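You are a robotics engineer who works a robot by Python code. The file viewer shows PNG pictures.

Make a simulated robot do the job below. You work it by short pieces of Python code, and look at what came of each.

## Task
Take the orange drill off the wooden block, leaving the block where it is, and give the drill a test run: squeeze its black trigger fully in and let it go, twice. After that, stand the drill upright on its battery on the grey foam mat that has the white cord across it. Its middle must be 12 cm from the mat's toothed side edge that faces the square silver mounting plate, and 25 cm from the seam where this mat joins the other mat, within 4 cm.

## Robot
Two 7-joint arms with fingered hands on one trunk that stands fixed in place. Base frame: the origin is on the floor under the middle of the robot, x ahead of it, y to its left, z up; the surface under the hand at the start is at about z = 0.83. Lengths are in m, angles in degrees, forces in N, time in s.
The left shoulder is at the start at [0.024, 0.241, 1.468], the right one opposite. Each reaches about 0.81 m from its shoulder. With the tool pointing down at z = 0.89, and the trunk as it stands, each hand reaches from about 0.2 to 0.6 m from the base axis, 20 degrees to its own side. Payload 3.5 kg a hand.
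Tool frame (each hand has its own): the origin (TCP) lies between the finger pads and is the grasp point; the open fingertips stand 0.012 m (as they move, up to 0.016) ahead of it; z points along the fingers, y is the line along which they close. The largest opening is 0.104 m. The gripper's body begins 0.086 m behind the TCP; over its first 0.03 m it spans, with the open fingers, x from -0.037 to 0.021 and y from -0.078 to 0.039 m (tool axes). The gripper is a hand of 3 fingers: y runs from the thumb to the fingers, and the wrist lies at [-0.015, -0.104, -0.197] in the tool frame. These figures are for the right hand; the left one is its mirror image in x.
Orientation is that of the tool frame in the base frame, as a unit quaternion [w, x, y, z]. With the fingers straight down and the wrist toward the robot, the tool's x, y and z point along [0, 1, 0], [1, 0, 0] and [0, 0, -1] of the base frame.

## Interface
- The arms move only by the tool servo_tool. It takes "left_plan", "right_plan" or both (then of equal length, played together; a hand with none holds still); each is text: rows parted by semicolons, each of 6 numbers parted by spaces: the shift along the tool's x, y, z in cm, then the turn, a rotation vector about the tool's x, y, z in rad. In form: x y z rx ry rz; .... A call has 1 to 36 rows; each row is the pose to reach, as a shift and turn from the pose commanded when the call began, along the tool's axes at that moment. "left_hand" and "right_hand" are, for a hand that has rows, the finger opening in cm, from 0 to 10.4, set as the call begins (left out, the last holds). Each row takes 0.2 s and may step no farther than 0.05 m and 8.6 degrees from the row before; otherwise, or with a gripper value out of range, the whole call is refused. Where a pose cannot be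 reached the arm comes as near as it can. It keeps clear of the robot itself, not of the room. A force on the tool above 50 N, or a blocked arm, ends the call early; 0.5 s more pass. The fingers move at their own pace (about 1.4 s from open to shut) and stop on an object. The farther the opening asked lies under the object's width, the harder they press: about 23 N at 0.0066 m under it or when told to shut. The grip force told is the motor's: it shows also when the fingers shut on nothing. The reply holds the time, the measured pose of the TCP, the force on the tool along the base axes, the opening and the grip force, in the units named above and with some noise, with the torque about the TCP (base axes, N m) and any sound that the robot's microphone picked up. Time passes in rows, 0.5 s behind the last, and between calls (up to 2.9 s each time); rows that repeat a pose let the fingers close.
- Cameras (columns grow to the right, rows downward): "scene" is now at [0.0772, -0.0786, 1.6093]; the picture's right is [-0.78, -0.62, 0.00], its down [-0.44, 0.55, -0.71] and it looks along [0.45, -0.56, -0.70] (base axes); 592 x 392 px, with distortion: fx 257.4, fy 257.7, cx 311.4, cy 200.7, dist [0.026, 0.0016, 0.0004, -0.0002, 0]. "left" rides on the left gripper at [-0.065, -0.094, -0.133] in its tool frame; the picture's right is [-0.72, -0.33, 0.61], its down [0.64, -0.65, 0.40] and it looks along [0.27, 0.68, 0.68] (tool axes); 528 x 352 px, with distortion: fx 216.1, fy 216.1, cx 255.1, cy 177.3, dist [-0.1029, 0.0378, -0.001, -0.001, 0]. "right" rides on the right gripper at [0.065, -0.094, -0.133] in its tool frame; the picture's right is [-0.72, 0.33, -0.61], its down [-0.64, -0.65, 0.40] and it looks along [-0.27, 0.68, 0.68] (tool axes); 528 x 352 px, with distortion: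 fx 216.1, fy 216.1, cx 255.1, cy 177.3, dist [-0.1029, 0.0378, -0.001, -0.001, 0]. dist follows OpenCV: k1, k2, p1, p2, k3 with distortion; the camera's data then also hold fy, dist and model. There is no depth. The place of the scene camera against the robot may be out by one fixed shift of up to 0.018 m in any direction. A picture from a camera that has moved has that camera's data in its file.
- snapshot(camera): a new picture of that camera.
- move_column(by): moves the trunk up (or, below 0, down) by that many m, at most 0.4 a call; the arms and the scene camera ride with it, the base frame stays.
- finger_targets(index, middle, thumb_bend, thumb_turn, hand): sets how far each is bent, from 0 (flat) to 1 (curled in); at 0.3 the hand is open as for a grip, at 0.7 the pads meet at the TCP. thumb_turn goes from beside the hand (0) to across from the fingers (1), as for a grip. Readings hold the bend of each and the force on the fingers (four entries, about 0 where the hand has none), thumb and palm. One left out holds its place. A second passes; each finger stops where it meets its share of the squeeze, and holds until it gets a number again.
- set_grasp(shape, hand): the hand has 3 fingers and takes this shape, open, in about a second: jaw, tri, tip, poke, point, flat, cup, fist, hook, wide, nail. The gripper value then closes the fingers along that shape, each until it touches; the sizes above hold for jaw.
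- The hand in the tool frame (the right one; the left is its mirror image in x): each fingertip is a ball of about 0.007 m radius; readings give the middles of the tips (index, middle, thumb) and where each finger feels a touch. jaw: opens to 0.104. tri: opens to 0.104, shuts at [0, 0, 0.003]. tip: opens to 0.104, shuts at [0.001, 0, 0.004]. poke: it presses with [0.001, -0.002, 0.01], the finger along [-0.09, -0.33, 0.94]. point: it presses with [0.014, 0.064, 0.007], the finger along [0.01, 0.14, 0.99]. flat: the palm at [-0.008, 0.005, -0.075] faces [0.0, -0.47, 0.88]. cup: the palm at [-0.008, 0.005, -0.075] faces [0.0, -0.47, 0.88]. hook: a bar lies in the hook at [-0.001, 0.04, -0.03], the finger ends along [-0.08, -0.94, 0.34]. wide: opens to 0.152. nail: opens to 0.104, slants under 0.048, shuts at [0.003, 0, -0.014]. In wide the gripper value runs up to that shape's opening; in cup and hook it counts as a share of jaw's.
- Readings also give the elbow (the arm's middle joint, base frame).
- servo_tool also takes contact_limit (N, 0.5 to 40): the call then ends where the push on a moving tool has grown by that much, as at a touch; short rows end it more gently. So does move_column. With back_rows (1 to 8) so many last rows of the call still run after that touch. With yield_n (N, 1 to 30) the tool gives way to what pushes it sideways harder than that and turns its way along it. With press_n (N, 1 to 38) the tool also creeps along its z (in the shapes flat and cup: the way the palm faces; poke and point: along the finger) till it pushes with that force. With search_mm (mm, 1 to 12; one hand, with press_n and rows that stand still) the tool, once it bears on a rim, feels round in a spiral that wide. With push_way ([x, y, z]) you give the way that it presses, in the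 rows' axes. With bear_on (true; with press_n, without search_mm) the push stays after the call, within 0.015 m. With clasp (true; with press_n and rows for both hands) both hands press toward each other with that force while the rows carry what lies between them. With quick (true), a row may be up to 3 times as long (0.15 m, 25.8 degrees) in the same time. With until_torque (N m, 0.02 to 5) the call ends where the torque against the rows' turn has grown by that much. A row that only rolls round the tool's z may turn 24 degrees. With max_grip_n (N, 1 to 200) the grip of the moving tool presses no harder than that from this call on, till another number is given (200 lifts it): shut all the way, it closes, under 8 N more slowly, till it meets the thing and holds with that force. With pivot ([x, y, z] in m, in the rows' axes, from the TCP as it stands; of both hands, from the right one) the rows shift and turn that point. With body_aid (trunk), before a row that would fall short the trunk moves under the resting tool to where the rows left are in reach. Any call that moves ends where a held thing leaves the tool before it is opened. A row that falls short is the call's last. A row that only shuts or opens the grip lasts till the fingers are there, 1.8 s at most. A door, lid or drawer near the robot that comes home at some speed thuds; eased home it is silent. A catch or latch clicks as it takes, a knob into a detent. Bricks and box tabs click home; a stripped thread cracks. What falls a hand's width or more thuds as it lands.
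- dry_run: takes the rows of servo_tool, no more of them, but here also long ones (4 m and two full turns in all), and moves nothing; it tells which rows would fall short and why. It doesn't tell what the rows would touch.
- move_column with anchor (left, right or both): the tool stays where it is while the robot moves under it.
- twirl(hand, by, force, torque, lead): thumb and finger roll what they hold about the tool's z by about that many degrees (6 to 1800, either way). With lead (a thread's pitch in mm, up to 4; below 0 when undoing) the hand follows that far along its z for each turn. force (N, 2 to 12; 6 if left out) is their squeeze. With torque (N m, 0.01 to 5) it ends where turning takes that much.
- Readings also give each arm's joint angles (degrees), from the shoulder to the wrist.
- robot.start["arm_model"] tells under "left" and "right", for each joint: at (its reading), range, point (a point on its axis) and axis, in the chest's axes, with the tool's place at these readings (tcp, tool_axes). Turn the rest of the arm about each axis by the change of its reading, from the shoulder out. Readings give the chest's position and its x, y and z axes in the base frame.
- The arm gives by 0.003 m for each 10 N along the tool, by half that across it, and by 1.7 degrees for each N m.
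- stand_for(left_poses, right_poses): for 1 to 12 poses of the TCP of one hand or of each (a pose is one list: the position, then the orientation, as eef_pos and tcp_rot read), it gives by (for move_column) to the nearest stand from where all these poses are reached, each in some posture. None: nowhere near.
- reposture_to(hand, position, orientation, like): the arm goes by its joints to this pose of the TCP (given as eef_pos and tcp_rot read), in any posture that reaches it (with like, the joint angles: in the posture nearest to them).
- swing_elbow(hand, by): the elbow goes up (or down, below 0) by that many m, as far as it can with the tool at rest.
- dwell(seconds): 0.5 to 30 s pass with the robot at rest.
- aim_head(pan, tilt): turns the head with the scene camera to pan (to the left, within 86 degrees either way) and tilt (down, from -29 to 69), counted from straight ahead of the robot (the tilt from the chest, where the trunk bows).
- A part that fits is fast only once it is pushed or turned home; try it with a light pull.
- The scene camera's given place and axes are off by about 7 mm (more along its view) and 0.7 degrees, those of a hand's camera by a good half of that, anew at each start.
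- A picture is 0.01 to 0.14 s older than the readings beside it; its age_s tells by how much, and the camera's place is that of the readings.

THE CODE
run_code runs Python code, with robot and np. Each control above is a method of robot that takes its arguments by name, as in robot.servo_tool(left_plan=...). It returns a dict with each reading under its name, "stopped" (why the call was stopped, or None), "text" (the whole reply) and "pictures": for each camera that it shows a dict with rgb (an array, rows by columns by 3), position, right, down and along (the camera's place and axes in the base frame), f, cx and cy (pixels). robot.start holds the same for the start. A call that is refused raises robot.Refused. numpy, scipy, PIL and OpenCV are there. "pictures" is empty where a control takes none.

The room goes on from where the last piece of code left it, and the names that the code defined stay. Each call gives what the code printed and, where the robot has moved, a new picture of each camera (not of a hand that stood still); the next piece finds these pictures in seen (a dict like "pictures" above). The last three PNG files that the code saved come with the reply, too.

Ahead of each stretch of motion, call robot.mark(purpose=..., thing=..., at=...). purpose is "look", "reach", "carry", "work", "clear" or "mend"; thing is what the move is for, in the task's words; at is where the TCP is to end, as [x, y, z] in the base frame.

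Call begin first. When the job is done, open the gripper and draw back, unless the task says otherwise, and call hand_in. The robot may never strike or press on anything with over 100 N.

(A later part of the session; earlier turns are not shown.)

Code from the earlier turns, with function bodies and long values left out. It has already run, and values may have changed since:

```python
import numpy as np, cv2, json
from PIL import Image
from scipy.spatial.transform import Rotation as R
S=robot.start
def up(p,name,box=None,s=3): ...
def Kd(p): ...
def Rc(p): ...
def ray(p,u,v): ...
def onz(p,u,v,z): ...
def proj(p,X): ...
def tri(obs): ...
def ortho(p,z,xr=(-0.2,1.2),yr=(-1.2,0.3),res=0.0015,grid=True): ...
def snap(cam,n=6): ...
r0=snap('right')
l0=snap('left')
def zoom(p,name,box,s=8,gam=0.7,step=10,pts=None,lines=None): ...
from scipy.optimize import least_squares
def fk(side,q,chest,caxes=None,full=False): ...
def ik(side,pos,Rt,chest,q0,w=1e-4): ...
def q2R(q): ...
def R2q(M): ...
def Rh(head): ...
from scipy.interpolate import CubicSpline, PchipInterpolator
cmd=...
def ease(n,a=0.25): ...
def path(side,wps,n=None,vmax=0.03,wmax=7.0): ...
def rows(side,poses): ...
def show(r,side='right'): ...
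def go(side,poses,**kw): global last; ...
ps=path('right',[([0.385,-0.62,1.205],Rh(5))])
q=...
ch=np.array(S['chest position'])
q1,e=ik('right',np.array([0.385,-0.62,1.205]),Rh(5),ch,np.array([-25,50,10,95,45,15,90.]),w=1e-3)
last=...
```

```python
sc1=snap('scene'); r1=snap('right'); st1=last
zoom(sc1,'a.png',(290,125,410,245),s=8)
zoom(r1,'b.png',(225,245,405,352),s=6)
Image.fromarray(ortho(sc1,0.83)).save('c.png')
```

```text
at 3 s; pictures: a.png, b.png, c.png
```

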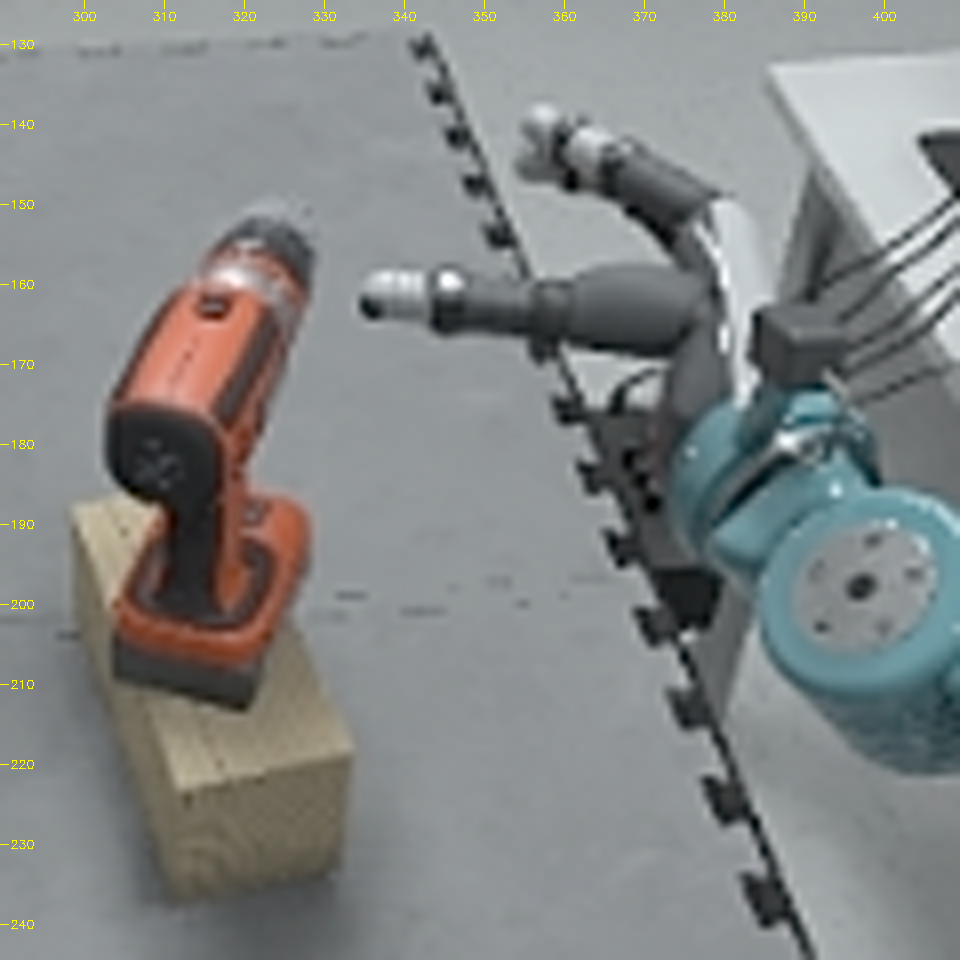

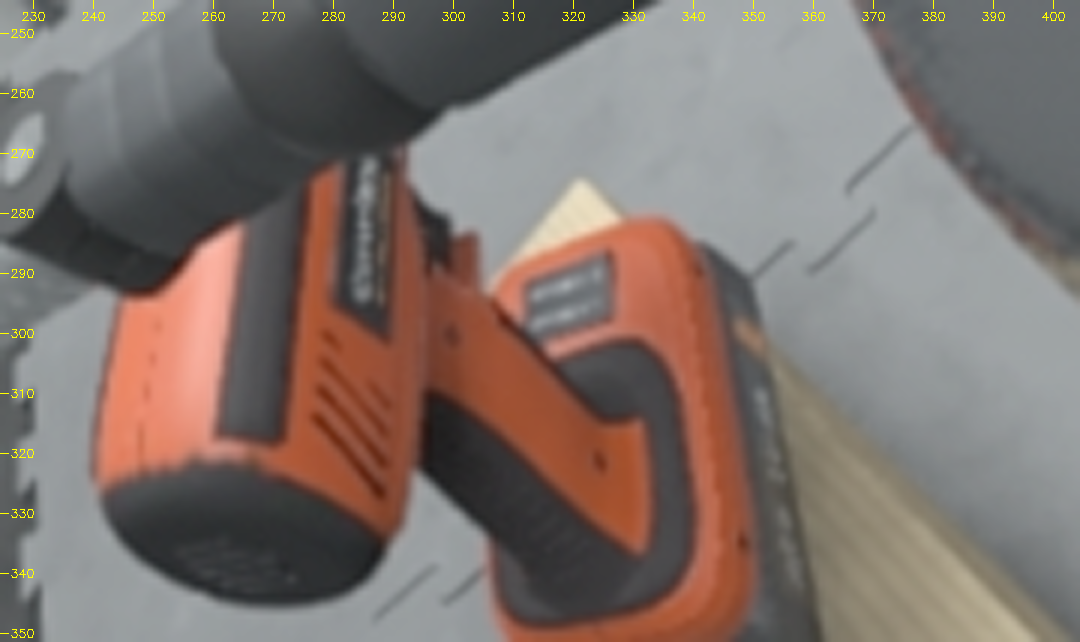

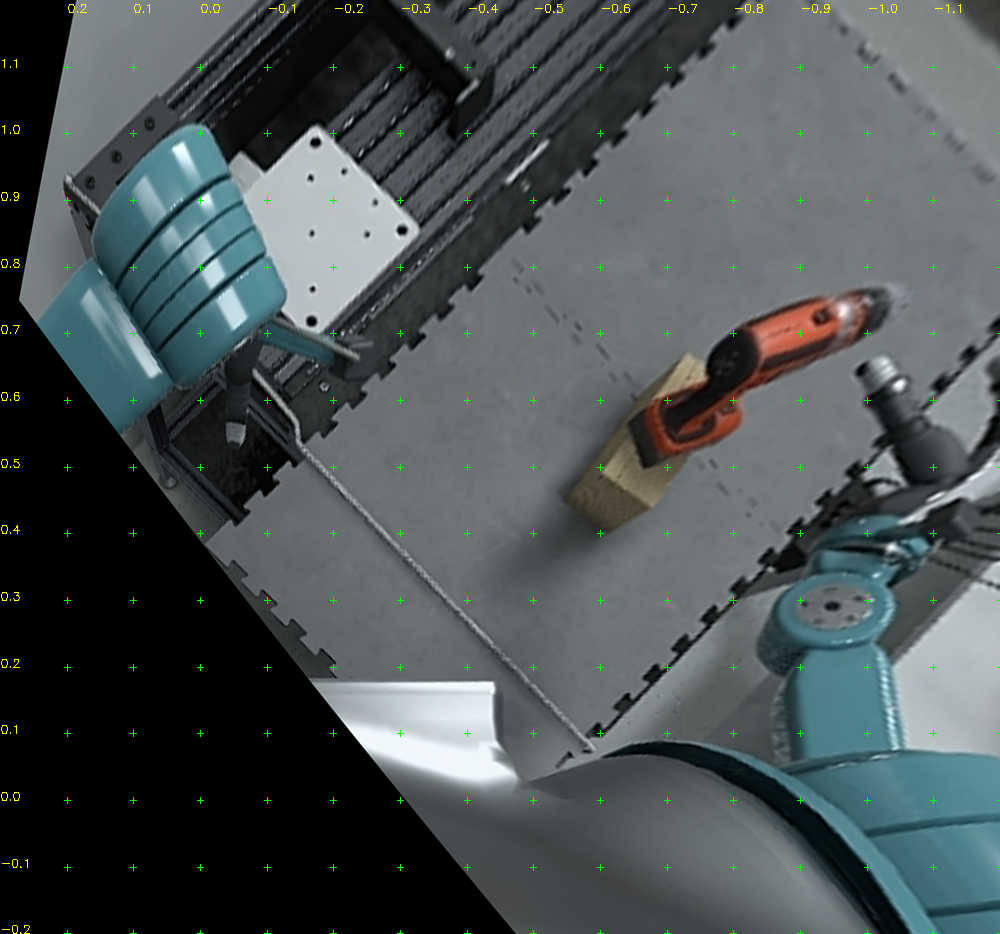

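```python
r=robot.move_column(by=-0.17); last=r
print(r['text'])
sc2=snap('scene'); r2=snap('right'); st2=last
zoom(r2,'a.png',(100,100,400,352),s=4,step=20)
up(sc2,'b.png',s=2.5)
```

```text
t: 6.0
left_eef_pos: [0.4051, -0.0546, 1.0049]
left_tcp_rot: [0.001, 0.707, 0.707, 0.001]
left_wrist_force: [0.2, -0.7, -0.1]
left_ft_torque: [-0.03, 0.02, -0.03]
left_width: 0.1034
left_grip_force: 0.0
left_shape: jaw
left_bend: [0.3, 0.3, 0.3, 0.97]
left_finger forces: [0.0, 0.0, 0.1, 0.1, 0.1, 0.1]
left_fingertips: [[-0.0065, 0.0582, 0.0035], [0.0108, 0.0593, 0.0044], [0.0003, -0.0584, 0.002]]
left_joint angles: [45.5, -1.5, -64.6, 106.8, 3.8, -110.1, 65.9]
left_elbow: [0.253, 0.2054, 1.082]
right_eef_pos: [0.3858, -0.6189, 1.0359]
right_tcp_rot: [-0.03, 0.709, 0.03, 0.704]
right_wrist_force: [-0.2, -0.6, 0.5]
right_ft_torque: [0.0, -0.01, -0.04]
right_width: 0.104
right_grip_force: 0.1
right_shape: jaw
right_bend: [0.3, 0.3, 0.3, 0.97]
right_finger forces: [0.1, 0.0, 0.0, 0.0, 0.0, 0.1]
right_fingertips: [[0.0056, 0.058, 0.0031], [-0.0109, 0.0595, 0.004], [-0.0004, -0.0587, 0.0016]]
right_joint angles: [-27.8, 31.0, 32.7, 98.3, 102.0, 10.6, 29.3]
right_elbow: [-0.0667, -0.4097, 1.0718]
trunk travel left (down, up): [-0.392, 0.362]
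chest position: [0.024, 0.0002, 1.2975]
chest axes: [[0.9978, 0.0, -0.0656], [0.0, 1.0, -0.0001], [0.0656, 0.0001, 0.9978]]
head pan, tilt: [-51.5, 44.4]
at 6 s; pictures: scene, right, left, a.png, b.png
```

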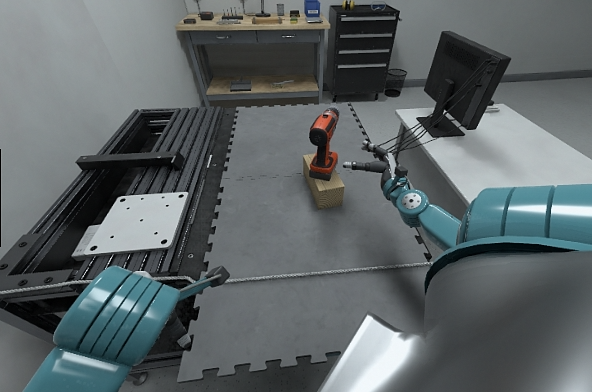

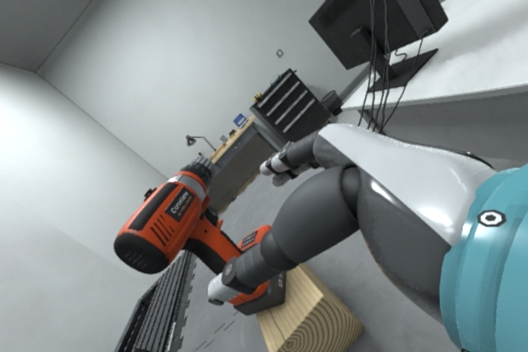

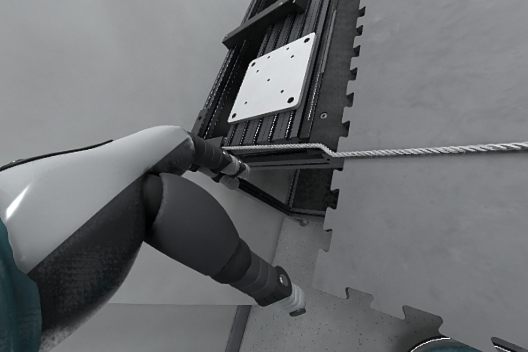

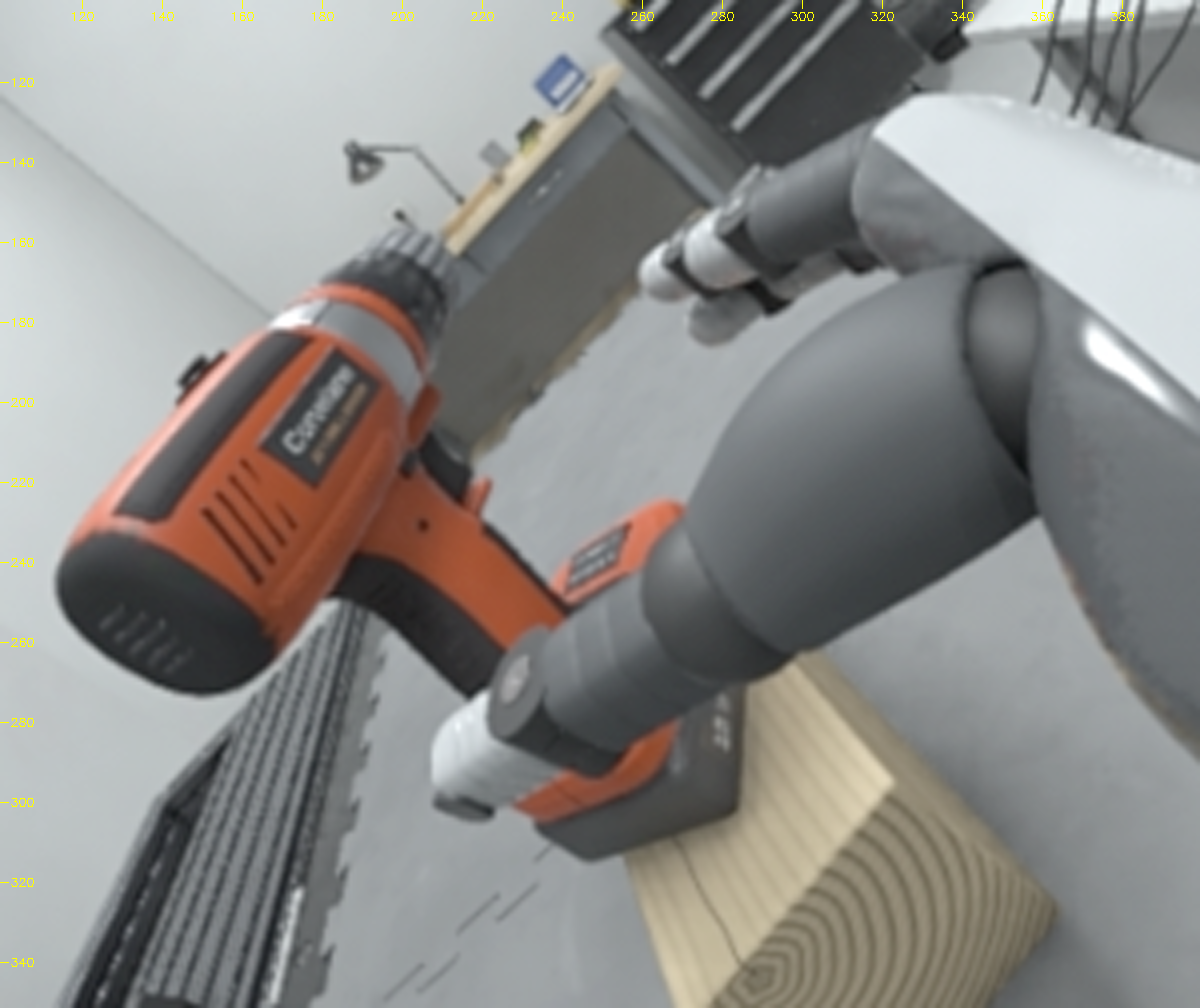

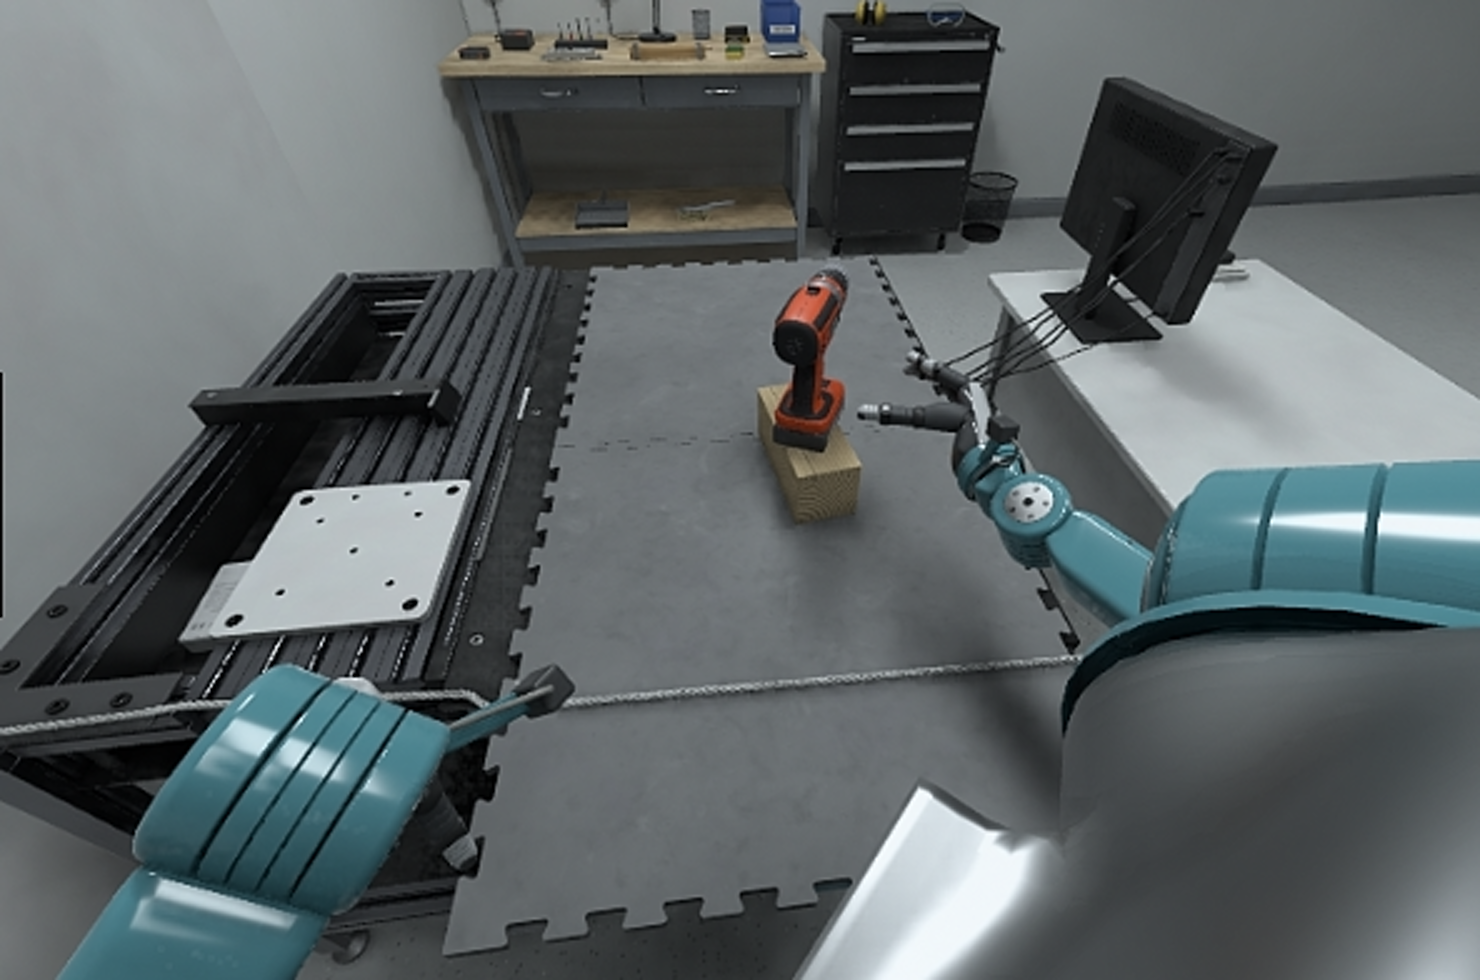

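```python
def tool(r,side='right'): return np.array(r[side+'_eef_pos']),q2R(r[side+'_tcp_rot'])
p,Rt=tool(st2); tips=np.array(st2['right_fingertips'])@Rt.T+p
print(tips, r2['position'], Rt.T@(r2['position']-p))
zoom(r2,'a.png',(170,150,300,300),s=8,pts=tips)
zoom(sc2,'b.png',(295,100,395,212),s=9,pts=tips)
zoom(r1,'c.png',(255,262,360,352),s=10)
```

```text
[[ 0.39384509 -0.67642675  1.04146056]
 [ 0.39475242 -0.67785     1.02495417]
 [ 0.38241527 -0.56027578  1.03550632]] [ 0.2459 -0.5373  1.1019] [ 0.06503453 -0.09318564 -0.13294178]
at 6 s; pictures: a.png, b.png, c.png
```

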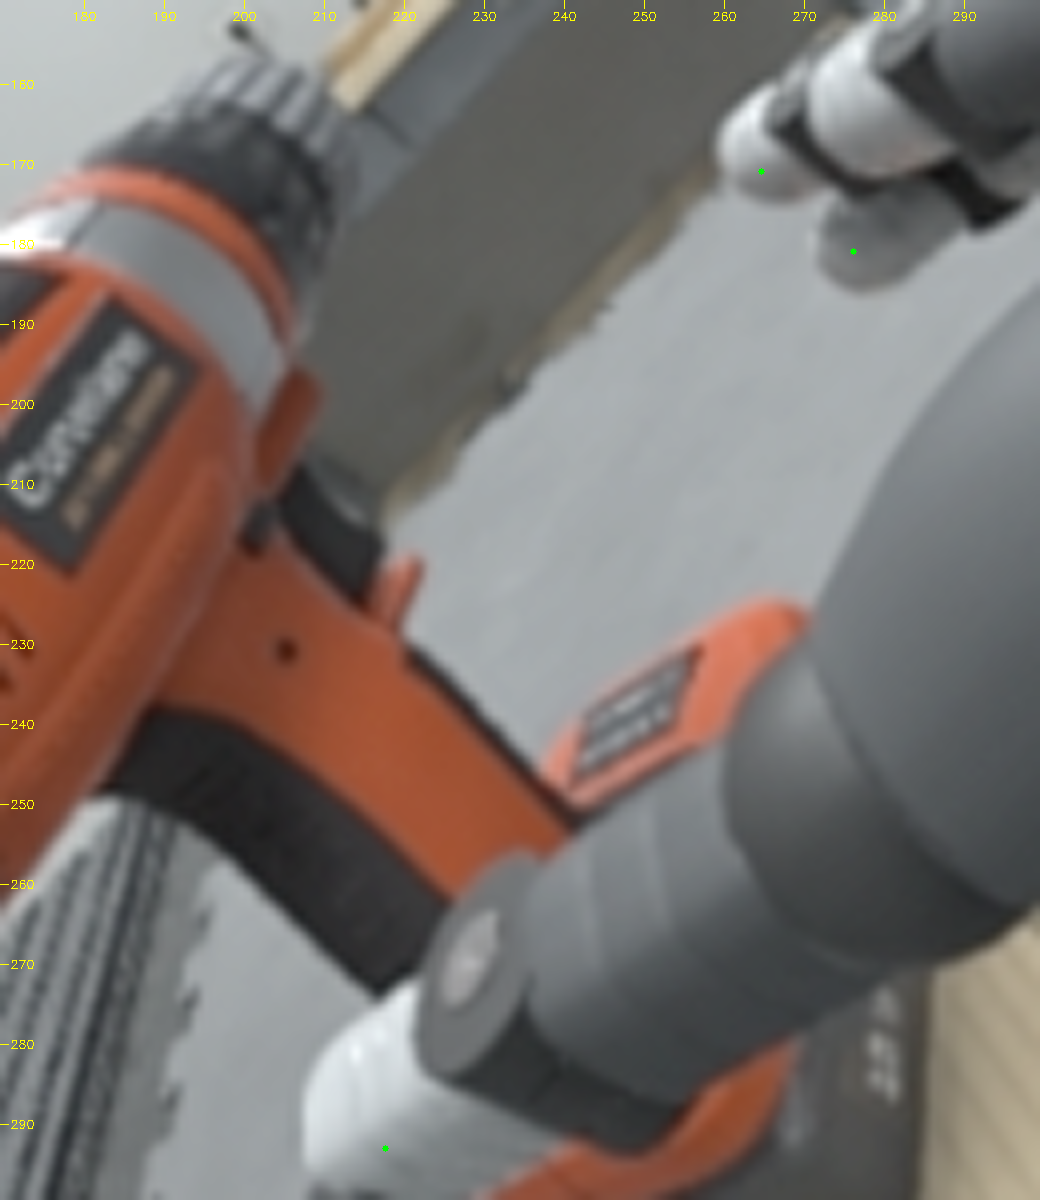

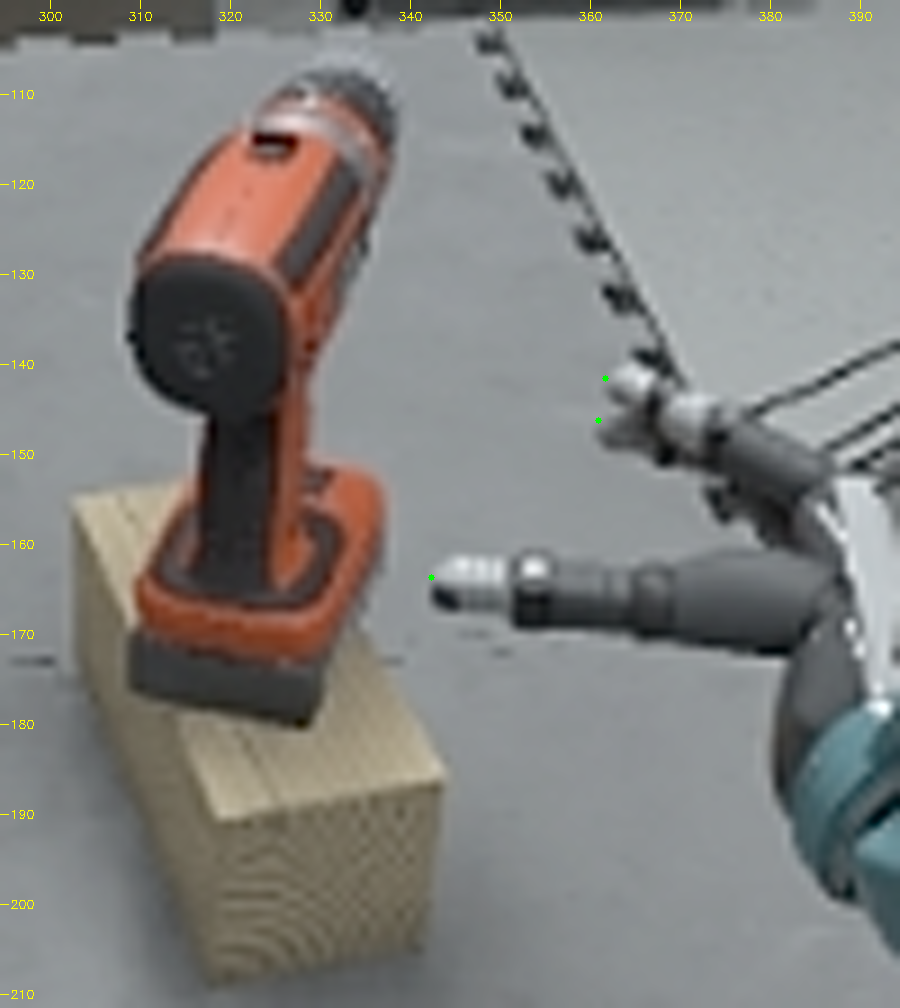

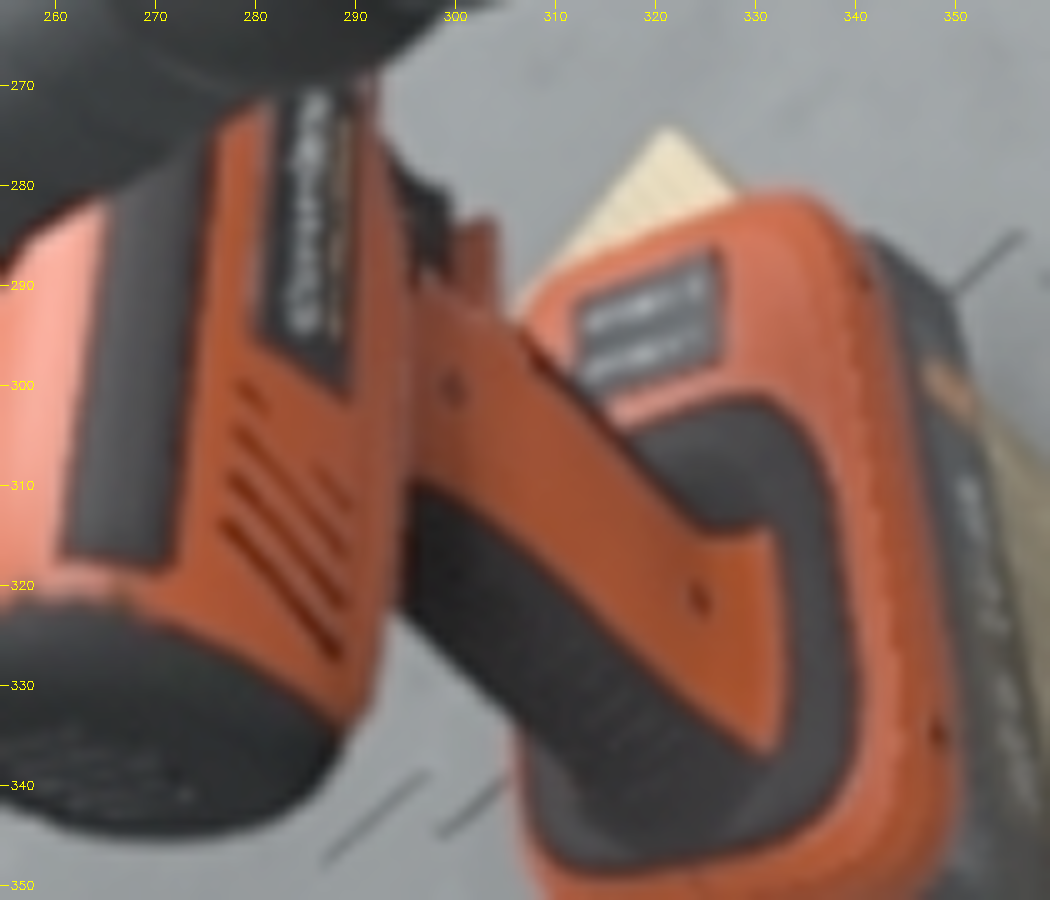

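```python
l2=snap('left')
zoom(r2,'a.png',(105,160,235,285),s=8)
zoom(r2,'b.png',(220,240,380,352),s=7)
zoom(sc1,'c.png',(290,132,380,242),s=9)
def blob(p,u,v,rad=3):
    g=p['rgb'].astype(float).mean(2)
    for it in range(3):
        ui,vi=int(round(u)),int(round(v)); w=g[vi-rad:vi+rad+1,ui-rad:ui+rad+1]
        w=np.clip(np.percentile(w,60)-w-8,0,None); Y,X=np.mgrid[-rad:rad+1,-rad:rad+1]
        u,v=ui+(w*X).sum()/w.sum(),vi+(w*Y).sum()/w.sum()
    return round(u,2),round(v,2)
holes_sc2=[(181,196),(122.7,199.6),(93.3,248.3),(163.7,241.3),(141.2,220)]
holes_l0=[(331.7,85.5),(281.5,98.3),(269,146.5),(322,140),(301,117.5)]
HO={}
for i,(a,b) in enumerate(zip(holes_sc2,holes_l0)):
    a=blob(sc2,*a,rad=2 if i==4 else 3); b=blob(l0,*b,rad=2 if i==4 else 3); X,e=tri([(sc2,*a),(l0,*b)]); print(X,e)
    HO[i]=X
    for n,p in dict(sc1=sc1,r0=r0,l2=l2).items(): print('   ',n,proj(p,X).round(1))
```

```text
[ 1.23516423 -0.41784684  0.52327332] [0.002, 0.002]
    sc1 [[188.6 215.9]]
    r0 [[244.  122.5]]
    l2 [[317.4  59.7]]
[ 0.60762013 -0.13584804  1.10120994] [0.0084, 0.0084]
    sc1 [[153.  242.7]]
    r0 [[192.    1.7]]
    l2 [[197.5   4.9]]
[ 0.78953383 -0.03866006  0.88781095] [0.006, 0.006]
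    sc1 [[120.7 275.2]]
    r0 [[169.7  37.5]]
    l2 [[229.9 111.8]]
[ 0.74515436 -0.16607154  0.80936032] [0.0063, 0.0063]
    sc1 [[177.1 267.5]]
    r0 [[183.9  89.7]]
    l2 [[294.2 101.8]]
[ 0.82112347 -0.16065189  0.86233611] [0.0071, 0.0071]
    sc1 [[157.8 248.4]]
    r0 [[201.6  69.6]]
    l2 [[268.   77.5]]
at 6 s; pictures: a.png, b.png, c.png
```

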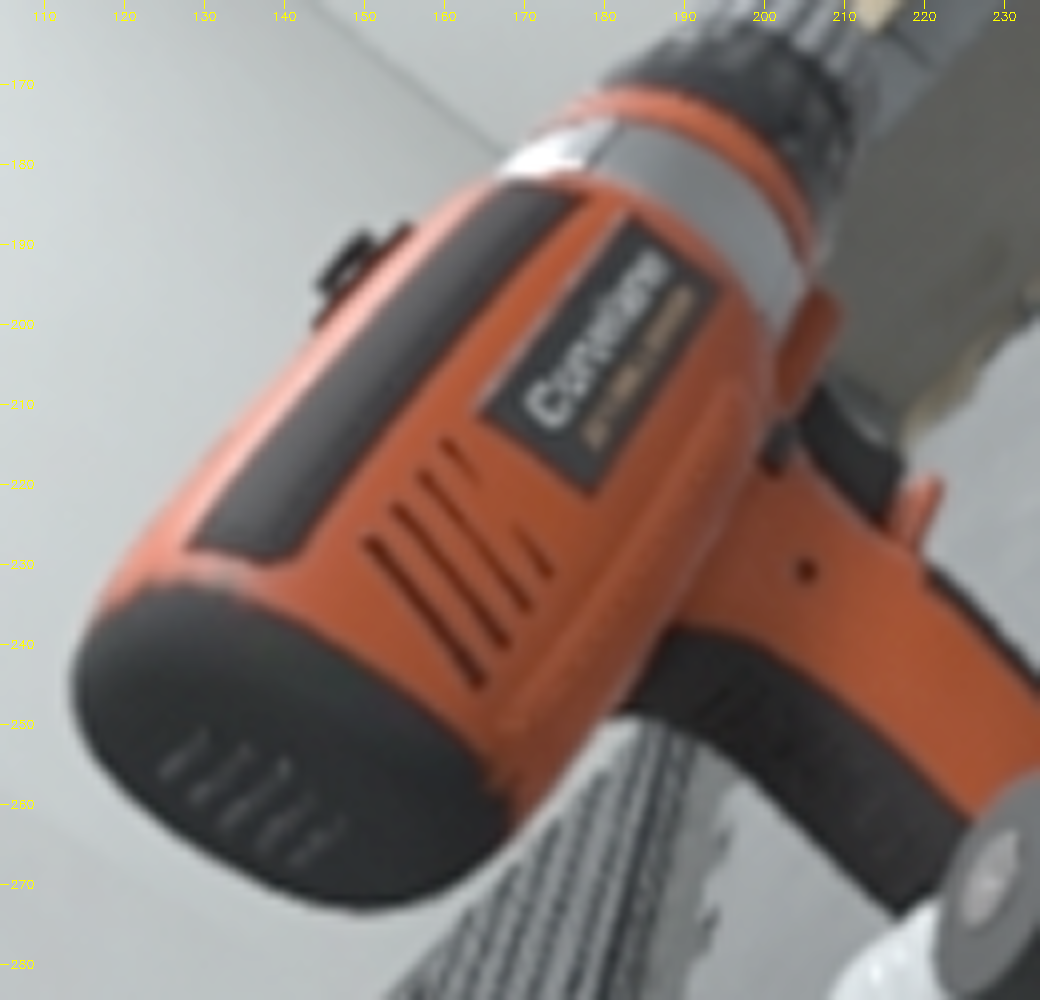

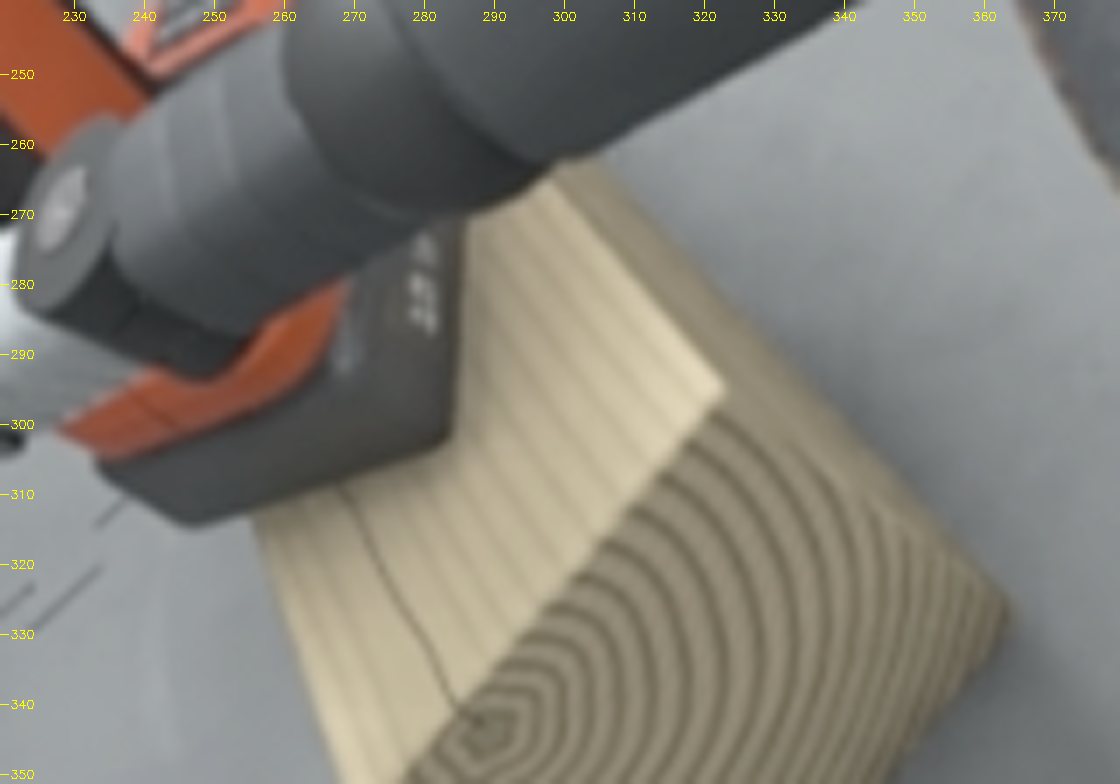

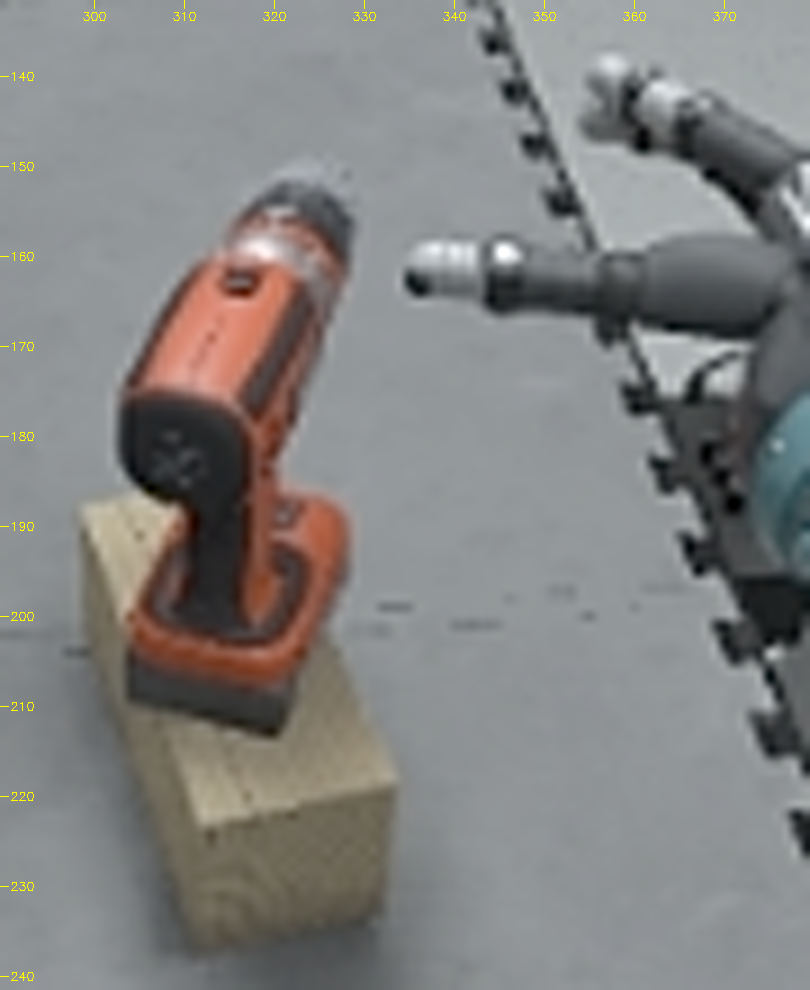

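```python
V=dict(sc1=(sc1,'s'),sc2=(sc2,'s'),r0=(r0,'r'),r1=(r1,'r'),r2=(r2,'r'),l0=(l0,'l'),l2=(l2,'l'))
OB={
'screw':dict(r2=(205.3,230.8),r1=(299.9,300.3)),
'lab_br':dict(r2=(178.4,221.6),r1=(289.3,302.2)),
'lab_tr':dict(r2=(164.0,210.5),r1=(279.3,295)),
'vent_b':dict(r2=(164.7,245.3),r1=(288.3,327.3)),
'vent_t':dict(r2=(150.4,227),r1=(277,313.8)),
'str_b':dict(r2=(140.3,229.7),r1=(271.7,318.8),sc2=(326.5,131.8),sc1=(317.6,177.8)),
'str_t':dict(r2=(127.3,228),r1=(260.2,317.3)),
'blab_fr':dict(r2=(257.6,229.8),r1=(326.3,286.2)),
'blab_fl':dict(r2=(242.7,239),r1=(312,291.7)),
'guard':dict(r2=(221.7,219.3),r1=(303.6,283.3)),
'trig_lo':dict(r2=(217.4,217.3),r1=(299.3,280.5)),
'blk_tr':dict(r2=(323,294.5),sc2=(344,185.8),sc1=(333.8,218.3)),
'blk_br':dict(r2=(364,326.5),sc2=(341.5,205.2),sc1=(332.3,233.3)),
'blk_tl':dict(sc2=(318.5,191),sc1=(311.7,223.3),r0=(260.3,220)),
'blk_bl':dict(sc2=(317.8,209),sc1=(311.2,237.5),r0=(242,228.3)),
'bat_rr':dict(r2=(283.3,303),sc2=(328.7,180.3),sc1=(320.5,213.3)),
'bat_rl':dict(r2=(246.5,315),sc2=(308.7,176.5),sc1=(303.8,209.3)),
'cap':dict(r2=(135.5,260),r1=(264,338.5),sc2=(317.2,138),sc1=(309.2,182.4)),
'sw':dict(r2=(148,192.5),sc2=(324.7,114.7),sc1=(316.2,162.3)),
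}
H=dict(sc2=holes_sc2,l0=holes_l0,r0=[(234,98.7),(223,62.7),(175.7,44),(183.7,85),(204.7,71.7)],l2=[(307,41),(255,67),(234,117),(290.5,100),(269,80)],sc1=[(192,225),(142,229.3),None,(179.7,268.7),(159.3,248.3)])
for i in range(5):
    OB['h%d'%i]={k:blob(V[k][0],*H[k][i],rad=2) for k in H if H[k][i]}
    print(OB['h%d'%i])
tips1=np.array(st1['right_fingertips'])@tool(st1)[1].T+tool(st1)[0]
KN=[('r2',tips[0],(265.3,168.8)),('r2',tips[1],(277.5,180.2)),('sc2',tips[0],(364.2,142.2)),('sc2',tips[1],(363.3,147.2)),('sc2',tips[2],(344.8,164.3)),
    ('sc1',tips1[0],(357,140.2)),('sc1',tips1[1],(356.3,145)),('sc1',tips1[2],(337,161.2))]
def corr(p,c):
    q=dict(p); M=Rc(p); q['position']=np.array(p['position'])+M.T@c[:3]
    M2=R.from_rotvec(c[3:6]).as_matrix()@M; q['right'],q['down'],q['along']=M2; return q
def bundle(V,OB,KN):
    names=list(OB); X0=np.array([tri([(V[k][0],*uv) for k,uv in OB[n].items()])[0] for n in names])
    for i,n in enumerate(names):
        if n[0]=='h' and n[1].isdigit(): X0[i]=onz(sc2,*OB[n]['sc2'],0.86)
    idx={'s':0,'r':1,'l':2}; sig={'s':[.01,.01,.012,.012,.012,.012],'r':[.003,.003,.004,.006,.006,.006],'l':[.003,.003,.004,.006,.006,.006]}
    vn=list(V)
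    def cams(x): return {k:corr(V[k][0],x[6*idx[V[k][1]]:6*idx[V[k][1]]+6]+x[18+6*i:24+6*i]) for i,k in enumerate(vn)}
    o=18+6*len(vn)
    def f(x):
        C=cams(x); X=x[o:].reshape(-1,3); res=[]
        for i,n in enumerate(names):
            for k,uv in OB[n].items(): res+=list((proj(C[k],X[i])[0]-uv)/0.5)
        for k,P,uv in KN: res+=list((proj(C[k],P)[0]-uv)/1.0)
        for t,i in idx.items(): res+=list(x[6*i:6*i+6]/sig[t])
        res+=list(x[18:o]/np.tile([.0006]*3+[.002]*3,len(vn)))
        return np.array(res)
    s=least_squares(f,np.r_[np.zeros(o),X0.ravel()],x_scale=0.01,loss='soft_l1',max_nfev=40)
    C=cams(s.x); X=dict(zip(names,s.x[o:].reshape(-1,3)))
    print('cost',s.cost); print(s.x[:18].reshape(3,6).round(4))
    for n in names: print(n,X[n].round(4),[np.linalg.norm(proj(C[k],X[n])[0]-uv).round(1) for k,uv in OB[n].items()])
    return C,X,{t:s.x[6*i:6*i+6] for t,i in idx.items()}
C,X,CC=bundle(V,OB,KN)
```

```text
{'sc2': (np.float64(180.67), np.float64(195.61)), 'l0': (np.float64(331.66), np.float64(85.26)), 'r0': (np.float64(233.87), np.float64(98.85)), 'l2': (np.float64(306.32), np.float64(39.66)), 'sc1': (np.float64(191.88), np.float64(225.02))}
{'sc2': (np.float64(122.57), np.float64(199.65)), 'l0': (np.float64(282.09), np.float64(98.79)), 'r0': (np.float64(222.93), np.float64(62.92)), 'l2': (np.float64(252.87), np.float64(63.93)), 'sc1': (np.float64(141.69), np.float64(229.05))}
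{'sc2': (np.float64(93.26), np.float64(247.62)), 'l0': (np.float64(268.71), np.float64(145.59)), 'r0': (np.float64(175.63), np.float64(44.28)), 'l2': (np.float64(233.47), np.float64(115.18))}
{'sc2': (np.float64(164.04), np.float64(241.16)), 'l0': (np.float64(321.44), np.float64(139.73)), 'r0': (np.float64(183.74), np.float64(84.95)), 'l2': (np.float64(290.68), np.float64(99.38)), 'sc1': (np.float64(179.51), np.float64(268.48))}
{'sc2': (np.float64(141.05), np.float64(219.8)), 'l0': (np.float64(298.95), np.float64(117.17)), 'r0': (np.float64(204.76), np.float64(71.78)), 'l2': (np.float64(268.08), np.float64(79.53)), 'sc1': (np.float64(159.04), np.float64(248.3))}
cost 12.115288079029034
[[-0.0026  0.0036 -0.0031 -0.0076  0.0059  0.0013]
 [-0.0007  0.0013  0.0007 -0.0022  0.0037  0.0039]
 [ 0.0006 -0.0009  0.0023  0.0007 -0.0041 -0.0005]]
screw [ 0.4856 -0.6258  1.0353] [np.float64(0.0), np.float64(0.0)]
lab_br [ 0.4672 -0.6094  1.0696] [np.float64(0.2), np.float64(0.3)]
lab_tr [ 0.4678 -0.6099  1.0877] [np.float64(0.2), np.float64(0.2)]
vent_b [ 0.4585 -0.5815  1.0682] [np.float64(0.1), np.float64(0.1)]
vent_t [ 0.4604 -0.5879  1.0884] [np.float64(0.0), np.float64(0.1)]
str_b [ 0.4604 -0.5807  1.0938] [np.float64(0.2), np.float64(0.5), np.float64(0.4), np.float64(0.6)]
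str_t [ 0.4676 -0.577   1.1033] [np.float64(0.2), np.float64(0.2)]
blab_fr [ 0.5078 -0.6825  0.9616] [np.float64(0.3), np.float64(0.4)]
blab_fl [ 0.5355 -0.6699  0.9636] [np.float64(0.2), np.float64(0.3)]
guard [ 0.5034 -0.6586  1.0196] [np.float64(0.1), np.float64(0.1)]
trig_lo [ 0.5096 -0.6604  1.0243] [np.float64(0.2), np.float64(0.2)]
blk_tr [ 0.4101 -0.6158  0.9095] [np.float64(0.0), np.float64(0.0), np.float64(0.1)]
blk_br [ 0.412  -0.6154  0.8242] [np.float64(0.2), np.float64(0.4), np.float64(0.3)]
blk_tl [ 0.4565 -0.5442  0.9131] [np.float64(0.3), np.float64(0.2), np.float64(0.2)]
blk_bl [ 0.462  -0.5494  0.8249] [np.float64(0.1), np.float64(0.4), np.float64(0.2)]
bat_rr [ 0.4588 -0.6001  0.916 ] [np.float64(0.2), np.float64(0.2), np.float64(0.3)]
bat_rl [ 0.5224 -0.5784  0.9147] [np.float64(0.0), np.float64(0.2), np.float64(0.2)]
cap [ 0.4789 -0.561   1.0793] [np.float64(0.6), np.float64(0.8), np.float64(0.7), np.float64(0.3)]
sw [ 0.5022 -0.627   1.1123] [np.float64(0.1), np.float64(0.1), np.float64(0.4)]
h0 [ 0.8566 -0.297   0.8402] [np.float64(0.1), np.float64(0.2), np.float64(0.2), np.float64(0.2), np.float64(0.3)]
h1 [ 0.9914 -0.1668  0.8371] [np.float64(0.1), np.float64(0.0), np.float64(0.2), np.float64(0.1), np.float64(0.0)]
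h2 [ 0.8529 -0.0297  0.837 ] [np.float64(0.1), np.float64(0.1), np.float64(0.1), np.float64(0.3)]
h3 [ 0.7196 -0.1615  0.839 ] [np.float64(0.2), np.float64(0.4), np.float64(0.2), np.float64(0.2), np.float64(0.0)]
h4 [ 0.8515 -0.1612  0.8394] [np.float64(0.1), np.float64(0.1), np.float64(0.1), np.float64(0.1), np.float64(0.0)]
at 6 s; pictures: none, as the robot has not moved
```

```python
hd=np.radians(-70.6); Df=np.array([np.cos(hd),np.sin(hd),0]); Dl=np.array([-np.sin(hd),np.cos(hd),0]); Du=np.array([0,0,1.])
DO=np.array([0.490,-0.5895,0.914]); DR=np.stack([Df,Dl,Du],1)
for n in X:
    if not n.startswith(('h','blk')): print(n,(DR.T@(X[n]-DO)*1000).round(1))
def planeview(p,O,ex,ey,xr,yr,res=0.00025,step=0.01,gam=0.65):
    xs=np.arange(xr[0],xr[1],res); ys=np.arange(yr[1],yr[0],-res)
    Xg,Yg=np.meshgrid(xs,ys); P=O+Xg.reshape(-1,1)*ex+Yg.reshape(-1,1)*ey
    uv=proj(p,P).astype(np.float32)
    im=cv2.remap(p['rgb'],uv[:,0].reshape(Xg.shape),uv[:,1].reshape(Xg.shape),cv2.INTER_CUBIC)
    im=np.ascontiguousarray((255*(im/255.)**gam).astype(np.uint8))
    for x in np.arange(np.ceil(xr[0]/step)*step,xr[1],step):
        c=int(round((x-xr[0])/res)); cv2.putText(im,'%d'%round(x*1000),(c-10,12),0,0.38,(255,255,0),1)
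        for y in np.arange(np.ceil(yr[0]/step)*step,yr[1],step):
            cv2.drawMarker(im,(c,int(round((yr[1]-y)/res))),(0,255,0),cv2.MARKER_CROSS,4,1)
    for y in np.arange(np.ceil(yr[0]/step)*step,yr[1],step):
        cv2.putText(im,'%d'%round(y*1000),(0,int(round((yr[1]-y)/res))+4),0,0.38,(255,255,0),1)
    return im
Image.fromarray(planeview(C['r2'],DO-0.008*Dl,Df,Du,(-0.06,0.20),(-0.01,0.22))).save('a.png')
Image.fromarray(planeview(C['r1'],DO-0.008*Dl,Df,Du,(-0.06,0.20),(-0.01,0.22))).save('b.png')
p,Rt=tool(st2)
Image.fromarray(planeview(C['sc2'],p+0.006*Rt[:,0],Rt[:,1],Rt[:,2],(-0.13,0.11),(-0.17,0.03))).save('c.png')
```

```text
screw [ 32.8 -16.2 121.3]
lab_br [ 11.2 -28.1 155.6]
lab_tr [ 11.9 -27.8 173.7]
vent_b [-18.  -27.1 154.2]
vent_t [-11.3 -27.3 174.4]
str_b [-18.2 -25.  179.8]
str_t [-19.2 -16.9 189.3]
blab_fr [ 93.7 -14.1  47.6]
blab_fl [90.9 16.2 49.6]
guard [ 69.6 -10.3 105.6]
trig_lo [ 73.4  -5.  110.3]
bat_rr [ -0.4 -33.    2. ]
bat_rl [ 0.3 34.3  0.7]
cap [-30.6  -1.  165.3]
sw [ 39.4  -0.9 198.3]
at 6 s; pictures: a.png, b.png, c.png
```

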